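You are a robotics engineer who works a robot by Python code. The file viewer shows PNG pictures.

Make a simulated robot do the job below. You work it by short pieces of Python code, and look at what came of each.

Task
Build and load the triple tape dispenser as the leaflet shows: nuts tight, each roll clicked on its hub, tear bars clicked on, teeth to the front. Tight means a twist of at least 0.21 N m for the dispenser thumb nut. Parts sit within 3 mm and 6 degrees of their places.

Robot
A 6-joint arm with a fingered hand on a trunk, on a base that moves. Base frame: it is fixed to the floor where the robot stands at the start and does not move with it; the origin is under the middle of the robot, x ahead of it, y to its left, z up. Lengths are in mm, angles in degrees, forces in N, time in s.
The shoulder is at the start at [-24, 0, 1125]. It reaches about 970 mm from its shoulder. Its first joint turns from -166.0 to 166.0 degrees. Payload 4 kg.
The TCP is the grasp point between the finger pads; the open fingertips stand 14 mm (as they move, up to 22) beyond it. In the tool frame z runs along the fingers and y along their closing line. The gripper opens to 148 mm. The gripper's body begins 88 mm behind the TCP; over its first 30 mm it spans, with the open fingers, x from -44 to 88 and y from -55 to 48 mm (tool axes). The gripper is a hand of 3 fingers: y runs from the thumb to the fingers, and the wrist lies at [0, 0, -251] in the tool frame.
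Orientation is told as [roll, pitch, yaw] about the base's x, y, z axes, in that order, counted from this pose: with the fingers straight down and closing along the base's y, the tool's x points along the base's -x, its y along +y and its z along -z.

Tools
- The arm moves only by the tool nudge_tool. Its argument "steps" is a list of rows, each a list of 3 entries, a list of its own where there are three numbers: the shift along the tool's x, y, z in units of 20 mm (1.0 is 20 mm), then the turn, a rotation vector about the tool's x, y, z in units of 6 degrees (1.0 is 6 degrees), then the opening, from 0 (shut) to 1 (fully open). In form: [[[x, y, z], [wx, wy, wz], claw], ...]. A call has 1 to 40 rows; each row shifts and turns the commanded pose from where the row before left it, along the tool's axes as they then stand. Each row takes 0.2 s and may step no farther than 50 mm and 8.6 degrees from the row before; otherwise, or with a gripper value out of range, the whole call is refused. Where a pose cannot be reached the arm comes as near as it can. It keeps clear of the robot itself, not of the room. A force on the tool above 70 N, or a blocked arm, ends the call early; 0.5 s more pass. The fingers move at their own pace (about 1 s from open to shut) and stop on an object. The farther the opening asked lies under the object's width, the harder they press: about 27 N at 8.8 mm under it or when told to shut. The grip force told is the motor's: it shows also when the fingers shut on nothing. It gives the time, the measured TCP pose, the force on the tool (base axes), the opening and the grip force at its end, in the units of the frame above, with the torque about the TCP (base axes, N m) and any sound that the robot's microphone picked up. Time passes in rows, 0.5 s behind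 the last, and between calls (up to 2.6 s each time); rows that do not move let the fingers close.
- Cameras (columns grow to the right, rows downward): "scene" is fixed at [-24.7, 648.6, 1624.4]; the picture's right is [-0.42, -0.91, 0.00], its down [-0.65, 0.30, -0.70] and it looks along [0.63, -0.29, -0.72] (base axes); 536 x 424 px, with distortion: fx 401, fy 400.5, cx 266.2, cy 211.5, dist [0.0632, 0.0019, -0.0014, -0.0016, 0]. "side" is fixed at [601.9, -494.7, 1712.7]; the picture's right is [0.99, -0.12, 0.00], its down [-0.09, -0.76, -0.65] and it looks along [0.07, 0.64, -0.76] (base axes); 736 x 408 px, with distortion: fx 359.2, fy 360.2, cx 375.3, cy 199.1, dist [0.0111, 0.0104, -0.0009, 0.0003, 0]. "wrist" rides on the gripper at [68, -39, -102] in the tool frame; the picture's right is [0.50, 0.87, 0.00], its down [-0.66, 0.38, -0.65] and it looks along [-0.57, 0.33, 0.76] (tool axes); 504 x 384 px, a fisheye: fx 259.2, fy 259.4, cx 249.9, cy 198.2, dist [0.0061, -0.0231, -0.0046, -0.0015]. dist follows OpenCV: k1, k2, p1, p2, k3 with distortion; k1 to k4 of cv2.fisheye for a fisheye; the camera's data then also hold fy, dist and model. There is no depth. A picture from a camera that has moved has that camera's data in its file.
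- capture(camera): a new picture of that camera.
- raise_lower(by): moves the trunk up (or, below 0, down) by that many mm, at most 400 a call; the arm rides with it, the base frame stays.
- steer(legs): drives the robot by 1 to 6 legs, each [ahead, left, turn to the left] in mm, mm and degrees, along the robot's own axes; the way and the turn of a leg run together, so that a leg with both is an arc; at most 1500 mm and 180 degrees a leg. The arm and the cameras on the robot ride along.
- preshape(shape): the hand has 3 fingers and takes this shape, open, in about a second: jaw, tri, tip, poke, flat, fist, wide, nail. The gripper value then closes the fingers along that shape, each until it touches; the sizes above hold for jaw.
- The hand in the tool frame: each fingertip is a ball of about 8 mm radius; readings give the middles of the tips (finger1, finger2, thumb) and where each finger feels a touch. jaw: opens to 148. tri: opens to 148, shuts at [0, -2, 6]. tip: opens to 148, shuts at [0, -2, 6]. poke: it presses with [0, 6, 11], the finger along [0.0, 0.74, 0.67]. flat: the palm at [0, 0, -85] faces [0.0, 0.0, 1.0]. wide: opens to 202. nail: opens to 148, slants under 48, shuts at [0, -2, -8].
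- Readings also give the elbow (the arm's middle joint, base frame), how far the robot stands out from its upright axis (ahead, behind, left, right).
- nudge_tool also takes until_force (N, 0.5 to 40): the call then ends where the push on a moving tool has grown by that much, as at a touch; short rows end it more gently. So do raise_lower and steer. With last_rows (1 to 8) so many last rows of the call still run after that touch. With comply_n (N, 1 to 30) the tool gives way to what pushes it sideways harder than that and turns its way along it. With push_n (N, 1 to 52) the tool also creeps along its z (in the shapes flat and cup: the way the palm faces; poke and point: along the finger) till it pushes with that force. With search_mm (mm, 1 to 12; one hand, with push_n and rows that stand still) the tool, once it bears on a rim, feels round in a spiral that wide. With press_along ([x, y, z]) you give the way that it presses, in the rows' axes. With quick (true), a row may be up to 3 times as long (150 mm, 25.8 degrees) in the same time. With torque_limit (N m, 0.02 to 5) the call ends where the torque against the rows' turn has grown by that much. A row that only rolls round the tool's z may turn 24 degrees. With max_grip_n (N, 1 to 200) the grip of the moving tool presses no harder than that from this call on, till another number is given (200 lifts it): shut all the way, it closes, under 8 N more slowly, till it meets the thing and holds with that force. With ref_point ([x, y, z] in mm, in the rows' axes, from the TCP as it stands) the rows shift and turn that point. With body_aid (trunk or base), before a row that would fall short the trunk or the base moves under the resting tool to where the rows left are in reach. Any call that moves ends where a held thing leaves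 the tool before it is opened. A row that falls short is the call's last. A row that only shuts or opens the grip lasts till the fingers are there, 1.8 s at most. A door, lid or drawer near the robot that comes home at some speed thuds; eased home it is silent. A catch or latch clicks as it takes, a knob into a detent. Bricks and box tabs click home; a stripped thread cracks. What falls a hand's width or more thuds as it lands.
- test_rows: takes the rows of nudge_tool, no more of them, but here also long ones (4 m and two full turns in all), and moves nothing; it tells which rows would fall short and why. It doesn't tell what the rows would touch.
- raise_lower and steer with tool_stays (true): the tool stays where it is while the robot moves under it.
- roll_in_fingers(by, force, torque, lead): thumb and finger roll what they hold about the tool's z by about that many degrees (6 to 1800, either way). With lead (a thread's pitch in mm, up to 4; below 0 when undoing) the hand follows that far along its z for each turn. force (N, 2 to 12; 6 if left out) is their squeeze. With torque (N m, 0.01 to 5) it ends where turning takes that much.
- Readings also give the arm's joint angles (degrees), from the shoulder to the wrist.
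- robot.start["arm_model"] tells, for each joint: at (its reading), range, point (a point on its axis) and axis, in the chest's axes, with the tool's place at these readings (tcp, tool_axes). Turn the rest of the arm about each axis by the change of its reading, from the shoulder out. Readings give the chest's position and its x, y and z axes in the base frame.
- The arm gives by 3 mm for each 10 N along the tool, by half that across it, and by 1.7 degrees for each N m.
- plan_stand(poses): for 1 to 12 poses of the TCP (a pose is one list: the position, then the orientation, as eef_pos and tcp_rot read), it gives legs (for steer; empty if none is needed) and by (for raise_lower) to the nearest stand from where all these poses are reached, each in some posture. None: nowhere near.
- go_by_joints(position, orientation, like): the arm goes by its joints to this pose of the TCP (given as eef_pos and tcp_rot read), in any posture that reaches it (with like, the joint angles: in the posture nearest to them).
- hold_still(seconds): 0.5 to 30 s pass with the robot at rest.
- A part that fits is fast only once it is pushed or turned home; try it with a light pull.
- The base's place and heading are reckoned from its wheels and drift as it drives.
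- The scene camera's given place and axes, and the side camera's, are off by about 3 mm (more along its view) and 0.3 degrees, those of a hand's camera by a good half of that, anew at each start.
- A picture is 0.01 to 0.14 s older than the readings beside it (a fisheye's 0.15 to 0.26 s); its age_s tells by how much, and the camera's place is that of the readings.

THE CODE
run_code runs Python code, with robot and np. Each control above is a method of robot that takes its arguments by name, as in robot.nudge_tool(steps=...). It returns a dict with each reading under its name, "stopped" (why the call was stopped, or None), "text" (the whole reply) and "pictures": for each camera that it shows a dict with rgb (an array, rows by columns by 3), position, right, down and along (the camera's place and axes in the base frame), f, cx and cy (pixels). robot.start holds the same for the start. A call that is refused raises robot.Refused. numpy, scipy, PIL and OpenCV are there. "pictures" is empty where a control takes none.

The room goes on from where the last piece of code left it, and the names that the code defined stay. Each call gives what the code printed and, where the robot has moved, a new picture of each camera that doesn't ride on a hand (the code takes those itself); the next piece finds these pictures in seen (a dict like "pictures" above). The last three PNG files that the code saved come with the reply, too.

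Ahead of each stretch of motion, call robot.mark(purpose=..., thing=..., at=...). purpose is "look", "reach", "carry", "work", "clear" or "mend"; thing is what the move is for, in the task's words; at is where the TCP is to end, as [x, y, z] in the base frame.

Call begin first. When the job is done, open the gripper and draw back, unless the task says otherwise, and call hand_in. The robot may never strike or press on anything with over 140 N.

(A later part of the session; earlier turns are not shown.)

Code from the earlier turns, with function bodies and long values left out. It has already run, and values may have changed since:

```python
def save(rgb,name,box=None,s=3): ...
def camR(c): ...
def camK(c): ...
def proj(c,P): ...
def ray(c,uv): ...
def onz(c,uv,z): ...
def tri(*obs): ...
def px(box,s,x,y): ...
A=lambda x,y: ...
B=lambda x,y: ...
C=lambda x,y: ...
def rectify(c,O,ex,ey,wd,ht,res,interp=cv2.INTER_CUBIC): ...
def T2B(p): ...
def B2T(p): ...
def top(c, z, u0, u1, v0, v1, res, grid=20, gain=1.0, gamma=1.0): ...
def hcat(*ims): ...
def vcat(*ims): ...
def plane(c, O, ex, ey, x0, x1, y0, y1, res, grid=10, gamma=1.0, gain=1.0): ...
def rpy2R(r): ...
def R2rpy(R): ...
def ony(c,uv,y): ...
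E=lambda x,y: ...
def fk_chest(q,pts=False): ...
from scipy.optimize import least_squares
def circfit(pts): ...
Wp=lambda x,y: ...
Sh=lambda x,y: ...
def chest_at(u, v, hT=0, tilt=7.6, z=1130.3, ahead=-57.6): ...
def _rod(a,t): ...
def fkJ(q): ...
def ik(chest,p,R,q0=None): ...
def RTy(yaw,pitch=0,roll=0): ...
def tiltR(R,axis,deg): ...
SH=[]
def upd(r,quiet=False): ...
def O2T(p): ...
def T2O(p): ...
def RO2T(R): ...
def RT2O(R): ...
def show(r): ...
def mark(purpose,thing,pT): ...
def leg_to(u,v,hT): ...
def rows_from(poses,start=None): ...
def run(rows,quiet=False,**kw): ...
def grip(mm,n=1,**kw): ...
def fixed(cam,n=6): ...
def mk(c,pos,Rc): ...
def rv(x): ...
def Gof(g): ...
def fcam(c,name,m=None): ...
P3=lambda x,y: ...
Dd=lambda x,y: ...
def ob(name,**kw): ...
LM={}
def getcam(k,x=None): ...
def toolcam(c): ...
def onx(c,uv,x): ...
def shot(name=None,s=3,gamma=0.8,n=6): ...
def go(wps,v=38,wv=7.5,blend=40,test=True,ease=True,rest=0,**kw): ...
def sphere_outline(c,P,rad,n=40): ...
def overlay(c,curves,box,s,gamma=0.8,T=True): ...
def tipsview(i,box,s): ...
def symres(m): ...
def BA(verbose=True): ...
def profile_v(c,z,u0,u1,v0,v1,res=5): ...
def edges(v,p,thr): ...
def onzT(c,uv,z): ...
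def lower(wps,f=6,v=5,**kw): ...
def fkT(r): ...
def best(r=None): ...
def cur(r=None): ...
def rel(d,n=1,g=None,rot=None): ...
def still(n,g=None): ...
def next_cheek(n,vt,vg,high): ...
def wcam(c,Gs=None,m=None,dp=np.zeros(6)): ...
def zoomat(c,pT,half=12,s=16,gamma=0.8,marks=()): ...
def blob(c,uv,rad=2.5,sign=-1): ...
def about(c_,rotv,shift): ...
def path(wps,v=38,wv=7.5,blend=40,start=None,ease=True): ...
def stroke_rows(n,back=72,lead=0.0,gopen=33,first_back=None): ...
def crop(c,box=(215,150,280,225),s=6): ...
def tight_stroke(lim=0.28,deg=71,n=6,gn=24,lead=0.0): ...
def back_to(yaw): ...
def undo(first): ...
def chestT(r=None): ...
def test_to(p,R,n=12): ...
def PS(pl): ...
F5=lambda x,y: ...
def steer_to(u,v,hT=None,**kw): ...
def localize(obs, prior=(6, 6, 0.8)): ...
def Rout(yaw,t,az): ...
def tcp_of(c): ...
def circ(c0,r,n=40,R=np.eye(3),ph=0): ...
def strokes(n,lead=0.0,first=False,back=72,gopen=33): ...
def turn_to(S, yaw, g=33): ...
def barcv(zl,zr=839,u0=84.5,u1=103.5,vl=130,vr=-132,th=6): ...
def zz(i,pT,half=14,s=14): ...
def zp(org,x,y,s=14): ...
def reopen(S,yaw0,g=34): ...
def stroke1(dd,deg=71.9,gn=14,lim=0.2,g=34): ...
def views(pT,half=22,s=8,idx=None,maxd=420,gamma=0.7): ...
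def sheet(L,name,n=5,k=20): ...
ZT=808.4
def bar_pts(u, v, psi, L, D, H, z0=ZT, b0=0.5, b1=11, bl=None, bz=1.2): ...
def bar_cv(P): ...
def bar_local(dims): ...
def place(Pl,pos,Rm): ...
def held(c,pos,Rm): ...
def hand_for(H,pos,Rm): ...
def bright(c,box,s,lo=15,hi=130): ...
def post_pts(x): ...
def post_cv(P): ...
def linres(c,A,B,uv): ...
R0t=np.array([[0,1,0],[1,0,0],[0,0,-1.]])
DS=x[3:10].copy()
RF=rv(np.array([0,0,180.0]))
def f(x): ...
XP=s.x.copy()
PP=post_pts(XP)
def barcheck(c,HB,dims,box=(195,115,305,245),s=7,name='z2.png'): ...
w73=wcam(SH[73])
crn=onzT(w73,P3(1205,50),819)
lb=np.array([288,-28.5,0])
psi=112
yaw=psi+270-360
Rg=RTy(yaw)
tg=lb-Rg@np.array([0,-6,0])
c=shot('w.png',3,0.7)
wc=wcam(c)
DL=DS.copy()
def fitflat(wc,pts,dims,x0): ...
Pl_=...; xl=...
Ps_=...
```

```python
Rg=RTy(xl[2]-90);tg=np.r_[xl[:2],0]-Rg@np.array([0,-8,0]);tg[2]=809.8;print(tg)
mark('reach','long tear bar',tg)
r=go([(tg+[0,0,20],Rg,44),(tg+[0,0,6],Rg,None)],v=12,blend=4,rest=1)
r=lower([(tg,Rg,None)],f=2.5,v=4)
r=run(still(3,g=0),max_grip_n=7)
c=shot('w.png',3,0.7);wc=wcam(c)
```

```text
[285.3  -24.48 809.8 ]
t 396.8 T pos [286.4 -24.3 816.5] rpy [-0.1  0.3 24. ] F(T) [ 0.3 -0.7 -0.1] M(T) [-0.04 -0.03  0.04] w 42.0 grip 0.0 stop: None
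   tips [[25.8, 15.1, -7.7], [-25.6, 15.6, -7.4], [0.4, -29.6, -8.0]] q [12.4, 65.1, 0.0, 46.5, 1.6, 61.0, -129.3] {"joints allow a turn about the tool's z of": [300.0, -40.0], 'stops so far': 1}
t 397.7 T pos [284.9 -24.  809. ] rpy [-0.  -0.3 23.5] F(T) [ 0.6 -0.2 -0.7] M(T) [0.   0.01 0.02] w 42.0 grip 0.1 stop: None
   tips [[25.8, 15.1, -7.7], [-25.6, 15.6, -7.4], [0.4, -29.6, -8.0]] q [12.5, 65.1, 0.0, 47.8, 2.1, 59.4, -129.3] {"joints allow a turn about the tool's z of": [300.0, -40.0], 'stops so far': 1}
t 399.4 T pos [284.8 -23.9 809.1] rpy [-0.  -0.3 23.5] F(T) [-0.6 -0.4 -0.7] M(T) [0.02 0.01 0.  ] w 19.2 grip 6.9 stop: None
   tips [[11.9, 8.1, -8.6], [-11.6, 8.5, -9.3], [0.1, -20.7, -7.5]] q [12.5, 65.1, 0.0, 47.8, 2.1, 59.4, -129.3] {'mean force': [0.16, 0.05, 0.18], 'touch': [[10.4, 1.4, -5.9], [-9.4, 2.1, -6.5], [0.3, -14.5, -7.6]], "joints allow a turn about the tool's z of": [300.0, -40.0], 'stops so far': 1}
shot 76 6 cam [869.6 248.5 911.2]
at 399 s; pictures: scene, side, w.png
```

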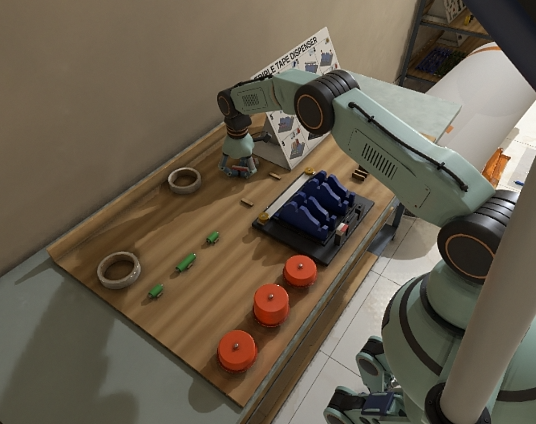

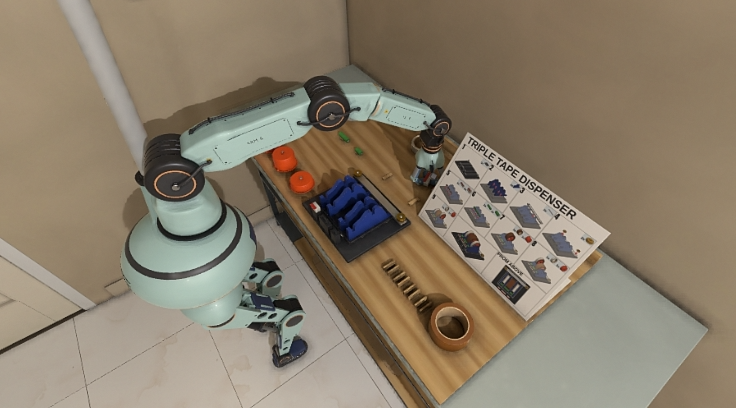

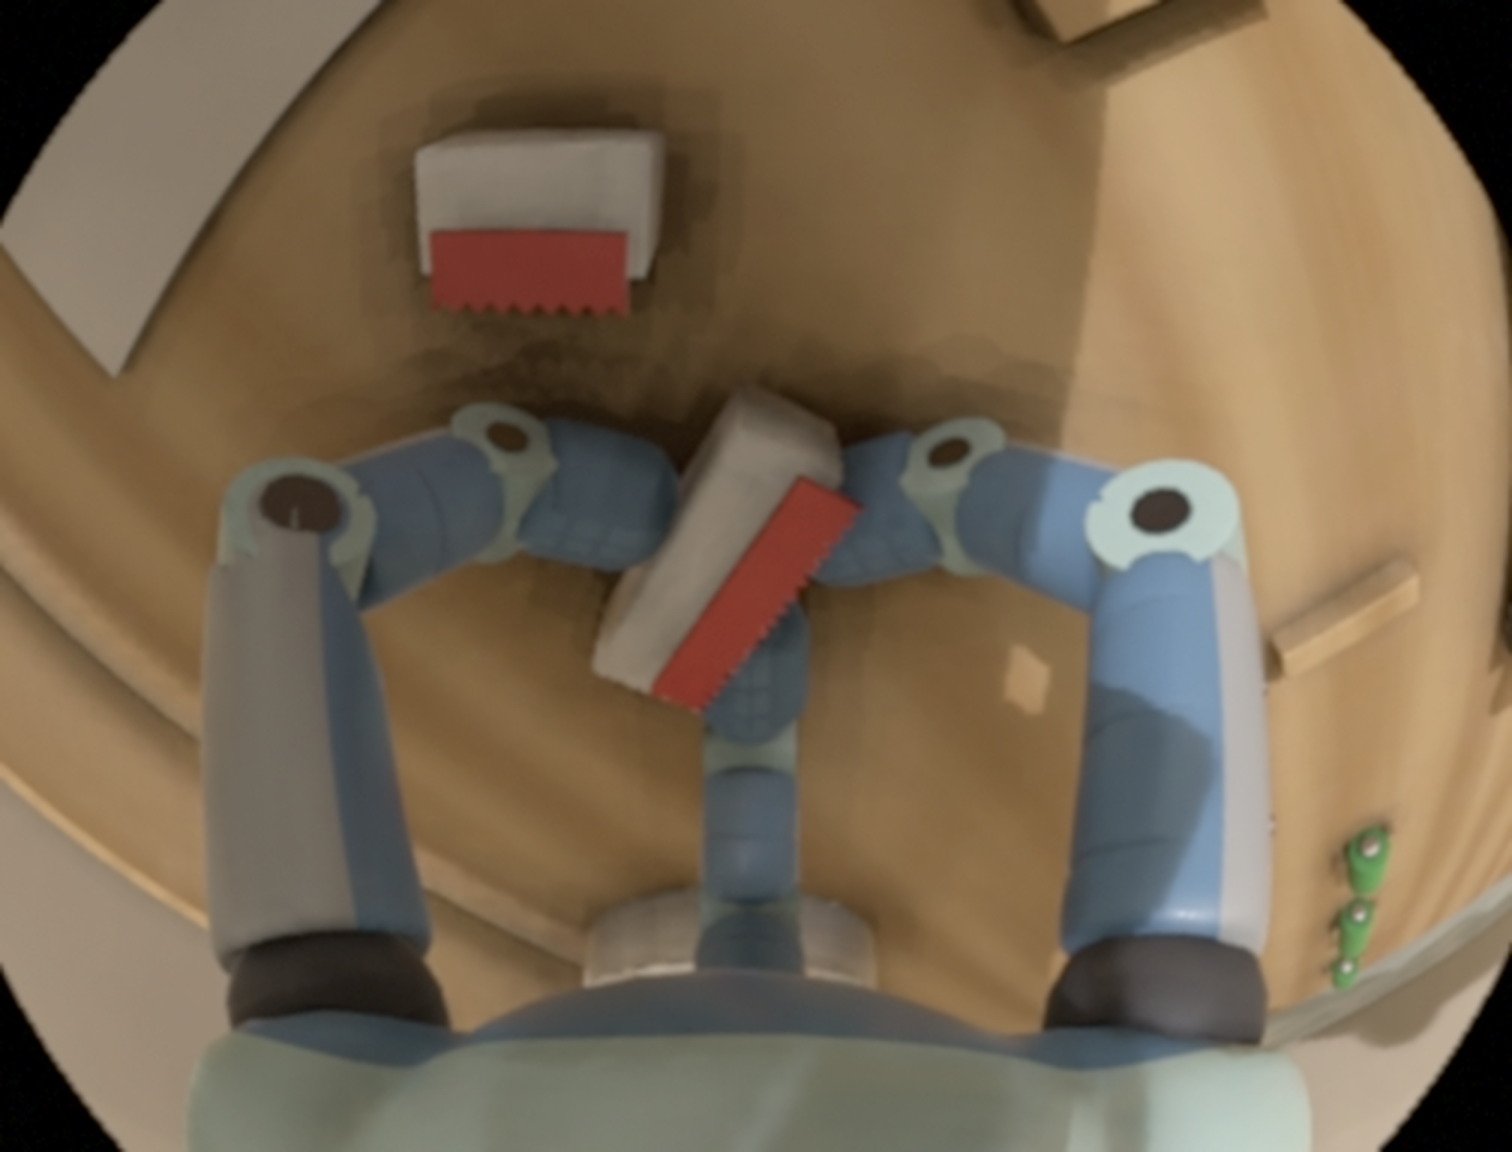

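```python
bz=(190,122,295,245)
overlay(bright(wc,0,0,20,170),[],bz,9,0.8).save('z2.png')
```

```text
at 399 s; pictures: z2.png
```

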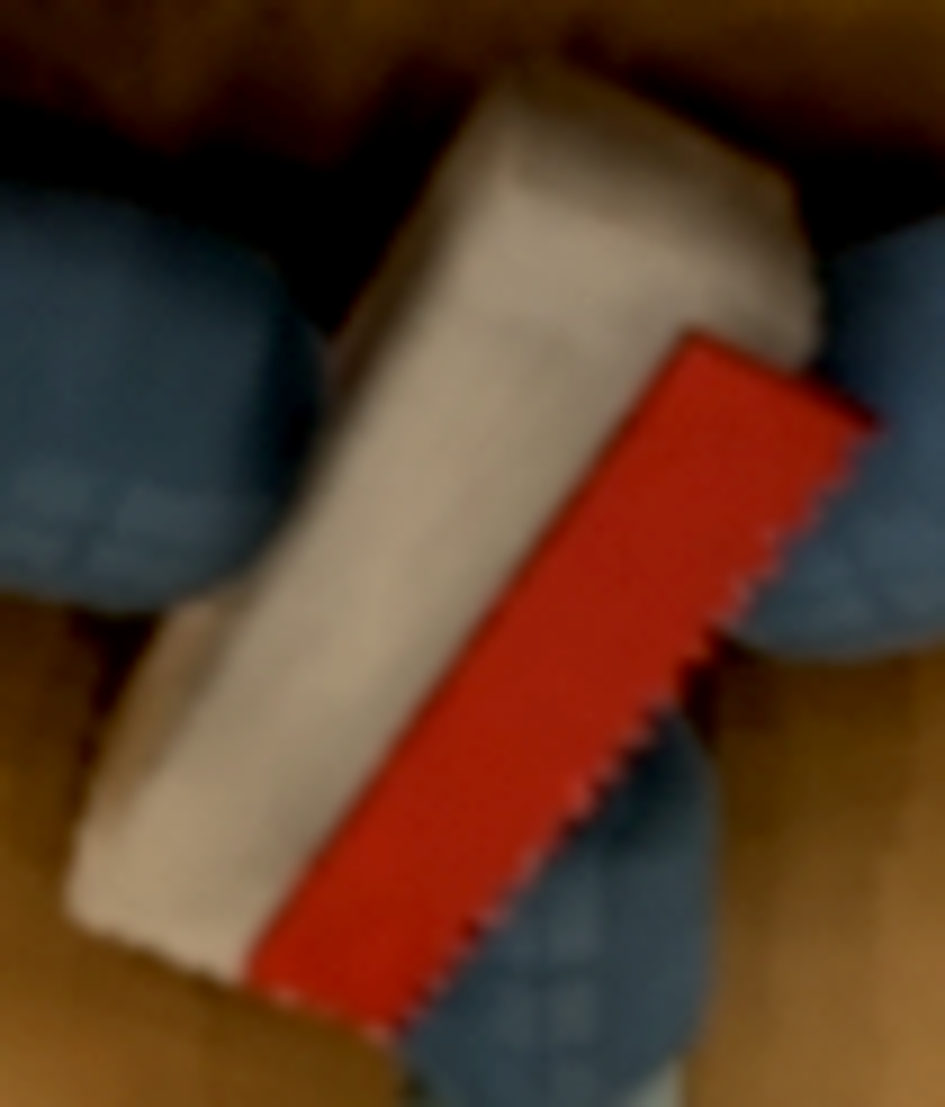

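```python
def fithand(c,pts,lines,dims,box,s_,yc=-6.5,xc=0,wx=0.1):
    tc=toolcam(c);Pl=bar_local(dims)
    def f(x):
        Rb=rv(x[3:6])@R0t;Pb=place(Pl,x[:3],Rb);cm=x[:3]+Rb@np.array([0,0,7.])
        return np.r_[np.concatenate([proj(tc,Pb[k])-px(box,s_,a,b) for k,a,b in pts]),[linres(tc,Pb[a],Pb[b],px(box,s_,xx,yy)) for a,b,xx,yy in lines],(cm[0]-xc)*wx,(cm[1]-yc)*0.7]
    s=least_squares(f,[0,-6,-2,0,0,0]);x=s.x;print(x.round(1),s.fun.round(1));H=(x[:3].copy(),rv(x[3:6])@R0t)
    overlay(tc,[np.array(q) for q in bar_cv(place(Pl,*H))],box,s_,0.7,T=False).save('z3.png');return H
HL=fithand(c,[('BL0',520,45),('FL0',795,180),('FL1',828,340),('bBL',692,330),('bFL',886,420),('bFR',388,1050),('bBR',243,975),('BR1',62,908)],[('BL0','BR0',345,335),('BL0','BR0',165,625),('BR0','BR1',85,800),('BL1','BR1',240,620)],DL,bz,9)
p,R=tcp_of(c);print(p+R@HL[0],(R@HL[1])[:,2])
```

```text
[ 0.8 -7.8 -0.8 -0.6  0.  -0.3] [ 0.8 -0.7 -0.2 -0.2 -0.7  0.3  0.4 -0.3 -0.5  0.2 -0.2 -1.2 -1.6  0.6  0.6  0.7 -0.2  0.3  0.7  0.9  0.1 -1. ]
[286.87 -31.5  810.1 ] [-0.   -0.01  1.  ]
at 399 s; pictures: z3.png
```

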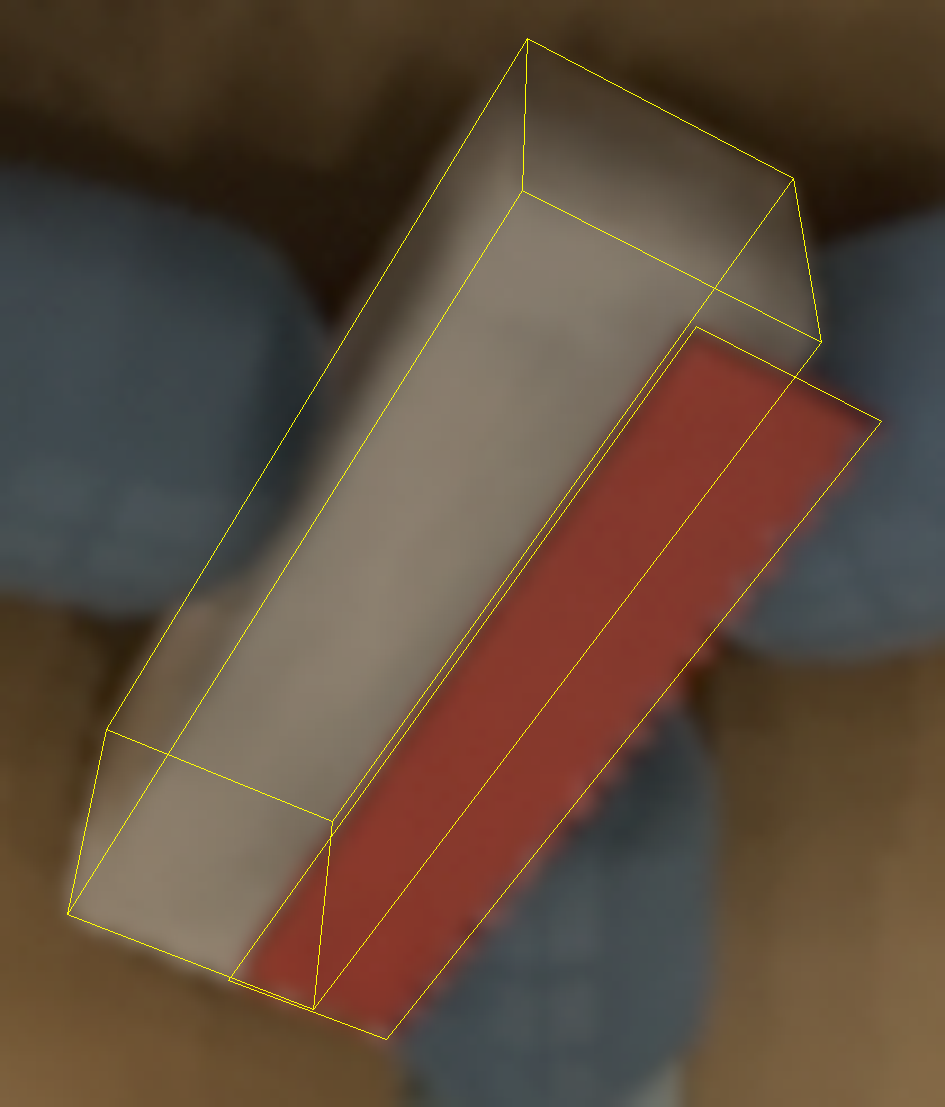

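```python
ph,Rh=hand_for(HL,[-100,0,876],RF);print(ph,R2rpy(Rh))
p,R=cur()
mark('carry','long tear bar to the middle post',ph-[0,0,14])
r=go([(p+[0,2,35],R,None),([215,-5,915],RTy(-55),None),([60,5,945],RTy(-150),None),([-75,2,935],RTy(-245),None),(ph+[0,0,25],Rh,None),(ph,Rh,None)],v=34,wv=8.4,blend=22,rest=3)
c=shot('w.png',3,0.7);barcheck(c,HL,DL,box=(185,70,345,250),s=5)
```

```text
[-107.78    0.87  875.08] [-0.59 -0.02 89.74]
t 407.6 T pos [-107.     0.8  873.7] rpy [-0.5  0.  90. ] F(T) [-0.2  0.7  0.4] M(T) [0. 0. 0.] w 17.0 grip 6.9 stop: None
   tips [[11.2, 7.3, -8.8], [-9.2, 7.3, -9.0], [0.4, -20.8, -7.7]] q [27.0, 17.6, 0.0, 141.6, 15.3, 14.1, 136.0] {'mean force': [0.19, 0.16, -0.12], 'touch': [[10.3, 1.0, -5.8], [-10.5, 1.0, -6.0], [0.1, -16.3, -7.9]], "joints allow a turn about the tool's z of": [40.0, -310.0], 'stops so far': 1}
t 407.9 T pos [-106.9    0.7  873.7] rpy [-0.5  0.  90. ] F(T) [-0.  -0.1  0.2] M(T) [-0.03  0.01  0.  ] w 17.0 grip 7.9 stop: None
   tips [[11.2, 7.3, -8.8], [-9.2, 7.3, -9.0], [0.4, -20.8, -7.7]] q [27.0, 17.6, 0.0, 141.6, 15.3, 14.1, 136.0] {'mean force': [-0.14, -0.23, -0.37], 'touch': [[10.5, 0.6, -5.9], [-9.7, 1.4, -5.8], [-0.1, -15.4, -8.3]], "joints allow a turn about the tool's z of": [40.0, -310.0], 'stops so far': 1}
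shot 77 6 cam [593.6 112.6 977. ]
bar in T [-99.6   0.  874.9] [-0.  0.  1.] -179.8
at 408 s; pictures: scene, side, w.png, z2.png
```

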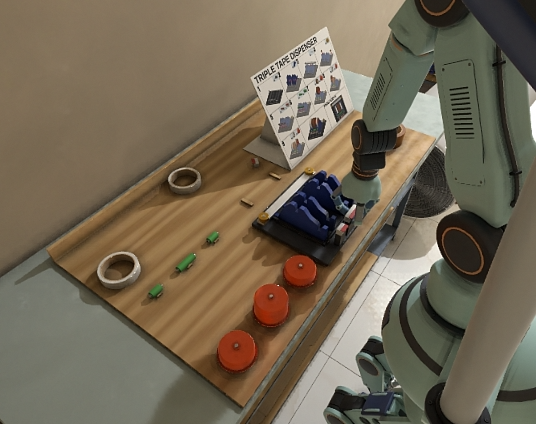

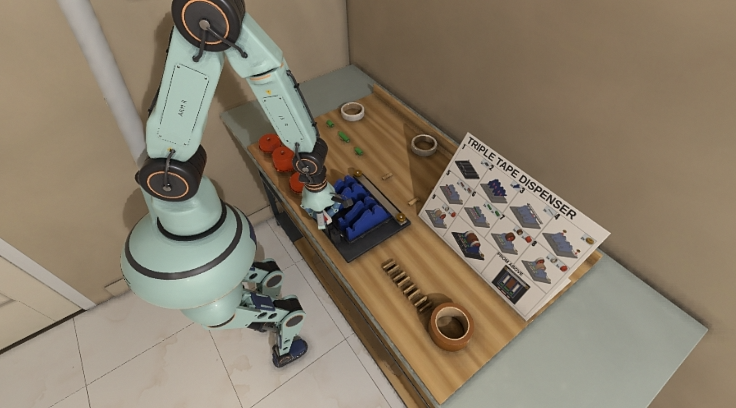

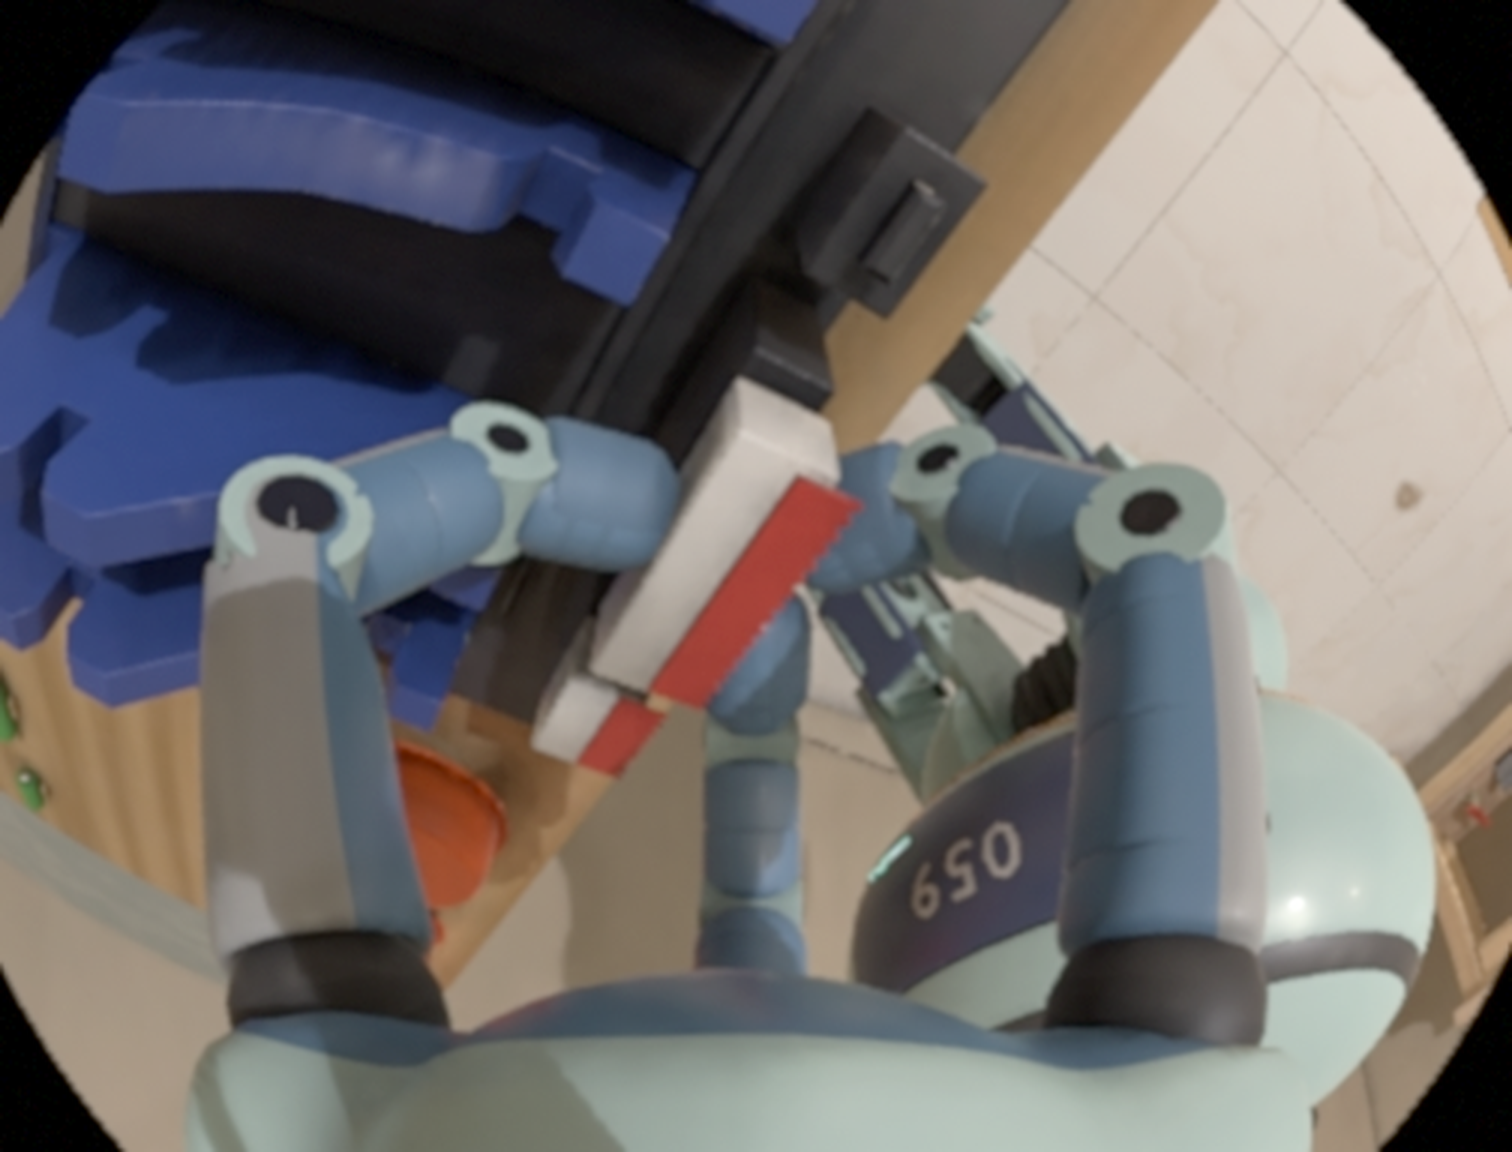

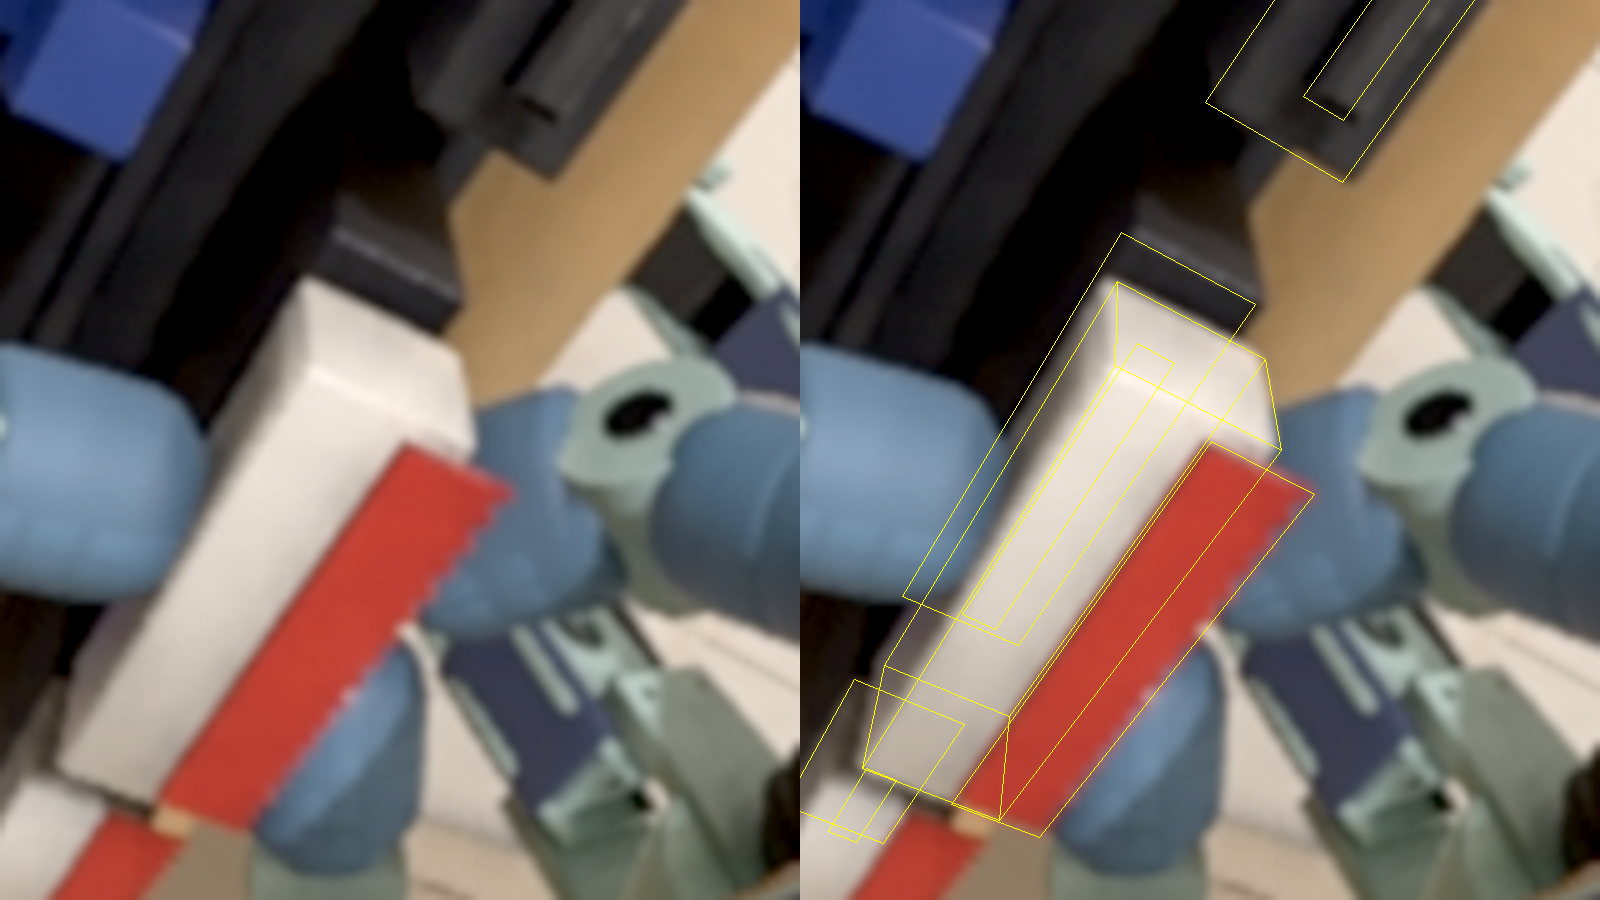

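```python
wc=wcam(c);bb=(185,70,345,250)
def postoff(wc,pts):
    def f(x):
        X=XP.copy();X[0]+=x[0];X[1]+=x[1];X[2]+=x[2];X[3]+=x[3];P=post_pts(X)
        return np.r_[np.concatenate([proj(wc,T2B(P[k]))-uv for k,uv in pts]),x[2]*1.5,x[3]*0.8]
    s=least_squares(f,[0,0,0,0]);print(s.x.round(1),s.fun.round(1));X=XP.copy();X[:4]+=s.x;return post_pts(X),X
Pn,Xn=postoff(wc,[('rBR',P3(905,122)),('rFR',P3(988,183)),('rFL',px(bb,5,553,183)),('mBR',px(bb,5,334,230)),('mFR',px(bb,5,465,304))])
pc=(Pn['mBR']+Pn['mFL'])/2;pb=tcp_of(c)[0]+tcp_of(c)[1]@HL[0];d=pc-pb;print(pc,pb,d)
d[:2]+=[0.2,0]
p,R=cur();down=[float(x) for x in R.T@np.array([0,0,-1.])]
mark('carry','long tear bar onto the middle post',p+d)
run(rel([d[0],d[1],-2],1)+still(1),quiet=True)
r=run(rel([0,0,-5],4)+still(4),push_n=4,press_along=down)
c=shot('w.png',3,0.7);barcheck(c,HL,DL,box=(185,70,345,250),s=5)
```

```text
[-0.6 -0.8 -0.2  0.4] [-0.1  0.9 -0.  -0.5  0.2 -0.4 -0.3  0.1  0.2 -0.2 -0.3  0.3]
[-100.62   -0.25  862.62] [-99.58   0.02 874.91] [ -1.04  -0.26 -12.29]
t 410.6 T pos [-107.5    0.3  862.6] rpy [-0.5  0.1 90. ] F(T) [-0.2 -0.6  2.5] M(T) [-0.01 -0.    0.01] w 17.5 grip 7.4 stop: None
   tips [[10.1, 8.2, -10.3], [-9.3, 7.6, -8.8], [-0.6, -20.1, -8.1]] q [27.0, 19.7, 0.0, 141.6, 18.0, 12.1, 133.2] {'mean force': [-0.03, -0.78, 0.82], 'touch': [[8.5, 0.9, -7.2], [-7.5, 0.2, -6.2], [0.0, -15.7, -8.4]], "joints allow a turn about the tool's z of": [40.0, -310.0], 'stops so far': 1}
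shot 78 6 cam [595.  112.9 964.5]
bar in T [-99.7  -0.4 863.4] [-0.  0.  1.] -179.7
at 411 s; pictures: scene, side, w.png, z2.png
```

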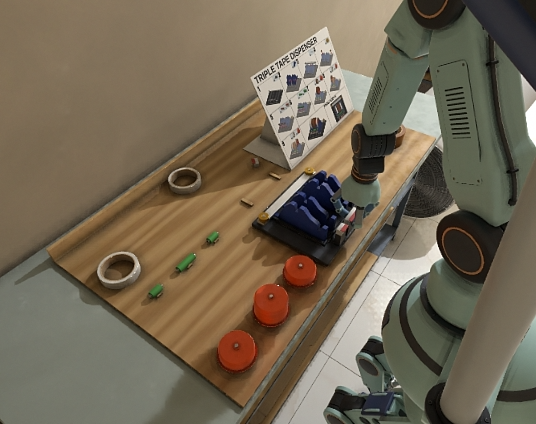

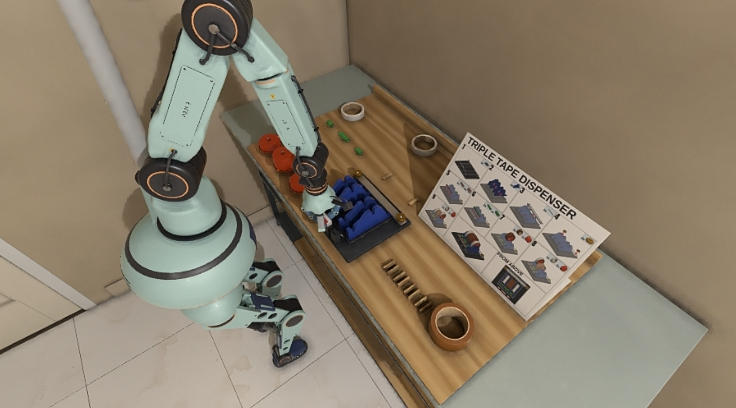

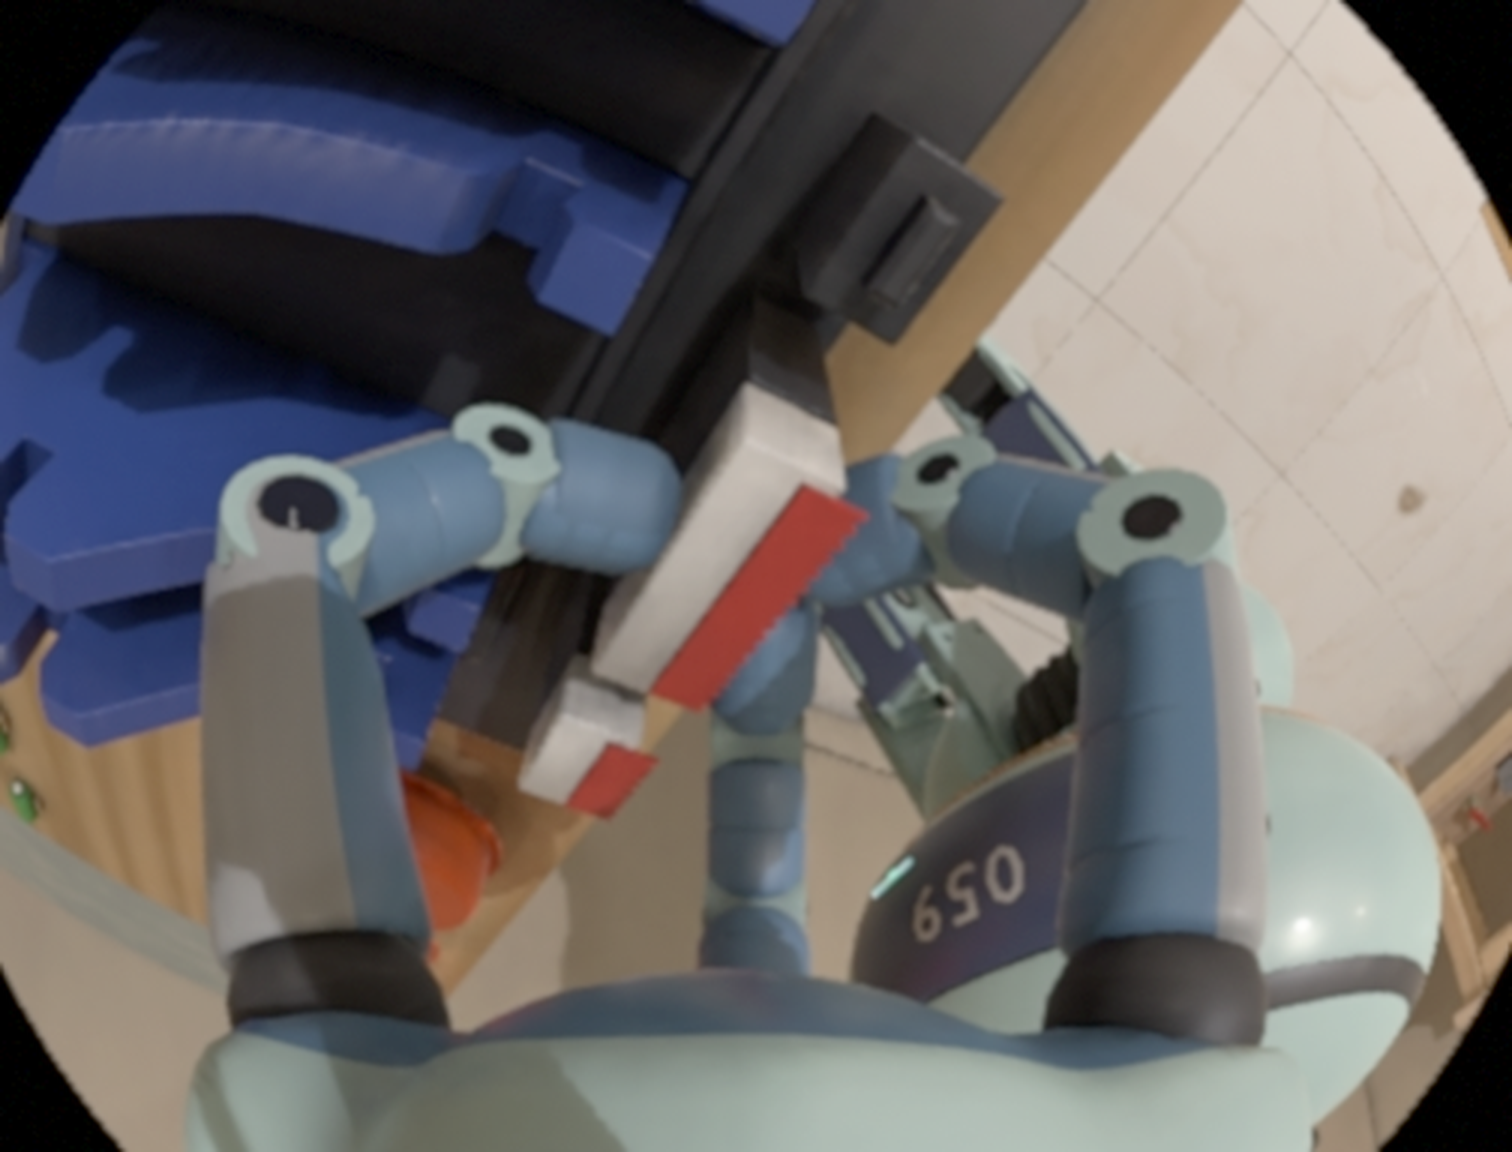

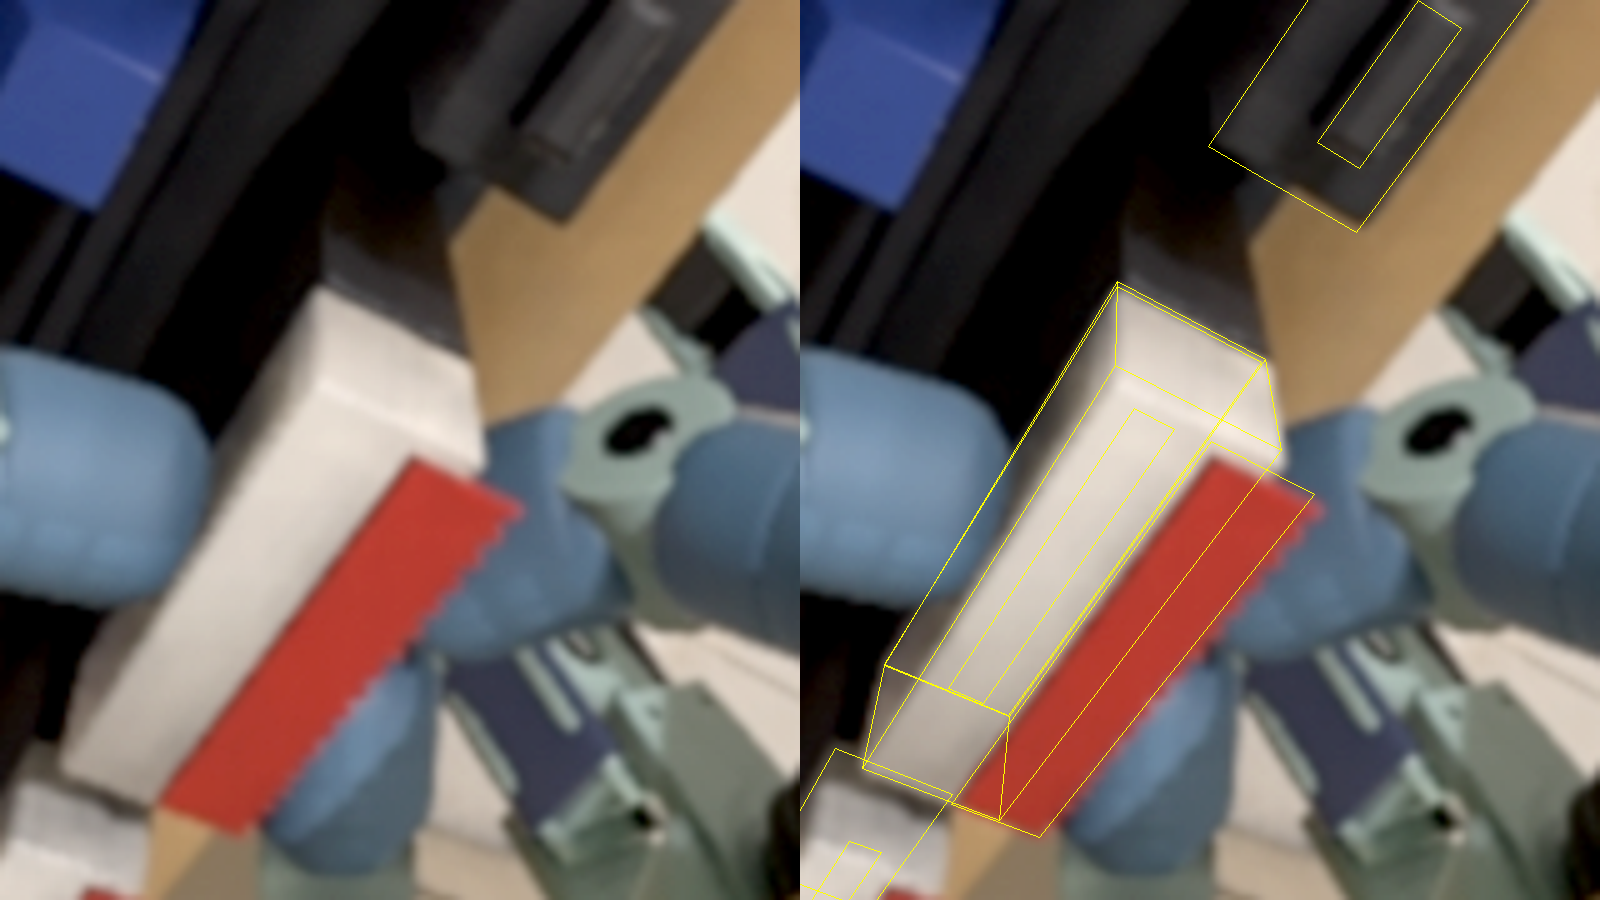

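```python
mark('work','click the long tear bar onto the middle post',cur()[0]+[0,0,-2])
r=run(still(9),push_n=12,press_along=down,max_grip_n=14)
c=shot('w.png',3,0.7);barcheck(c,HL,DL,box=(185,70,345,250),s=5)
```

```text
t 412.7 T pos [-107.3   -0.1  859.7] rpy [-0.8  0.  89.7] F(T) [-3.1 -1.9 12. ] M(T) [ 0.02 -0.02 -0.06] w 17.6 grip 14.0 stop: None
   tips [[7.9, 7.9, -11.1], [-7.1, 7.8, -11.0], [0.0, -20.0, -9.8]] q [27.1, 20.2, 0.0, 141.7, 19.9, 11.3, 131.5] {'mean force': [-0.55, -2.7, 9.15], 'touch': [[5.1, 2.6, -4.8], [-4.0, 1.9, -5.1], [-0.6, -15.1, -7.2]], "joints allow a turn about the tool's z of": [40.0, -300.0], 'heard': 'snap', 'stops so far': 1}
shot 79 6 cam [594.6 112.6 961.8]
bar in T [-99.5  -0.7 860.6] [-0. -0.  1.] -180.0
at 413 s; pictures: scene, side, w.png, z2.png
```

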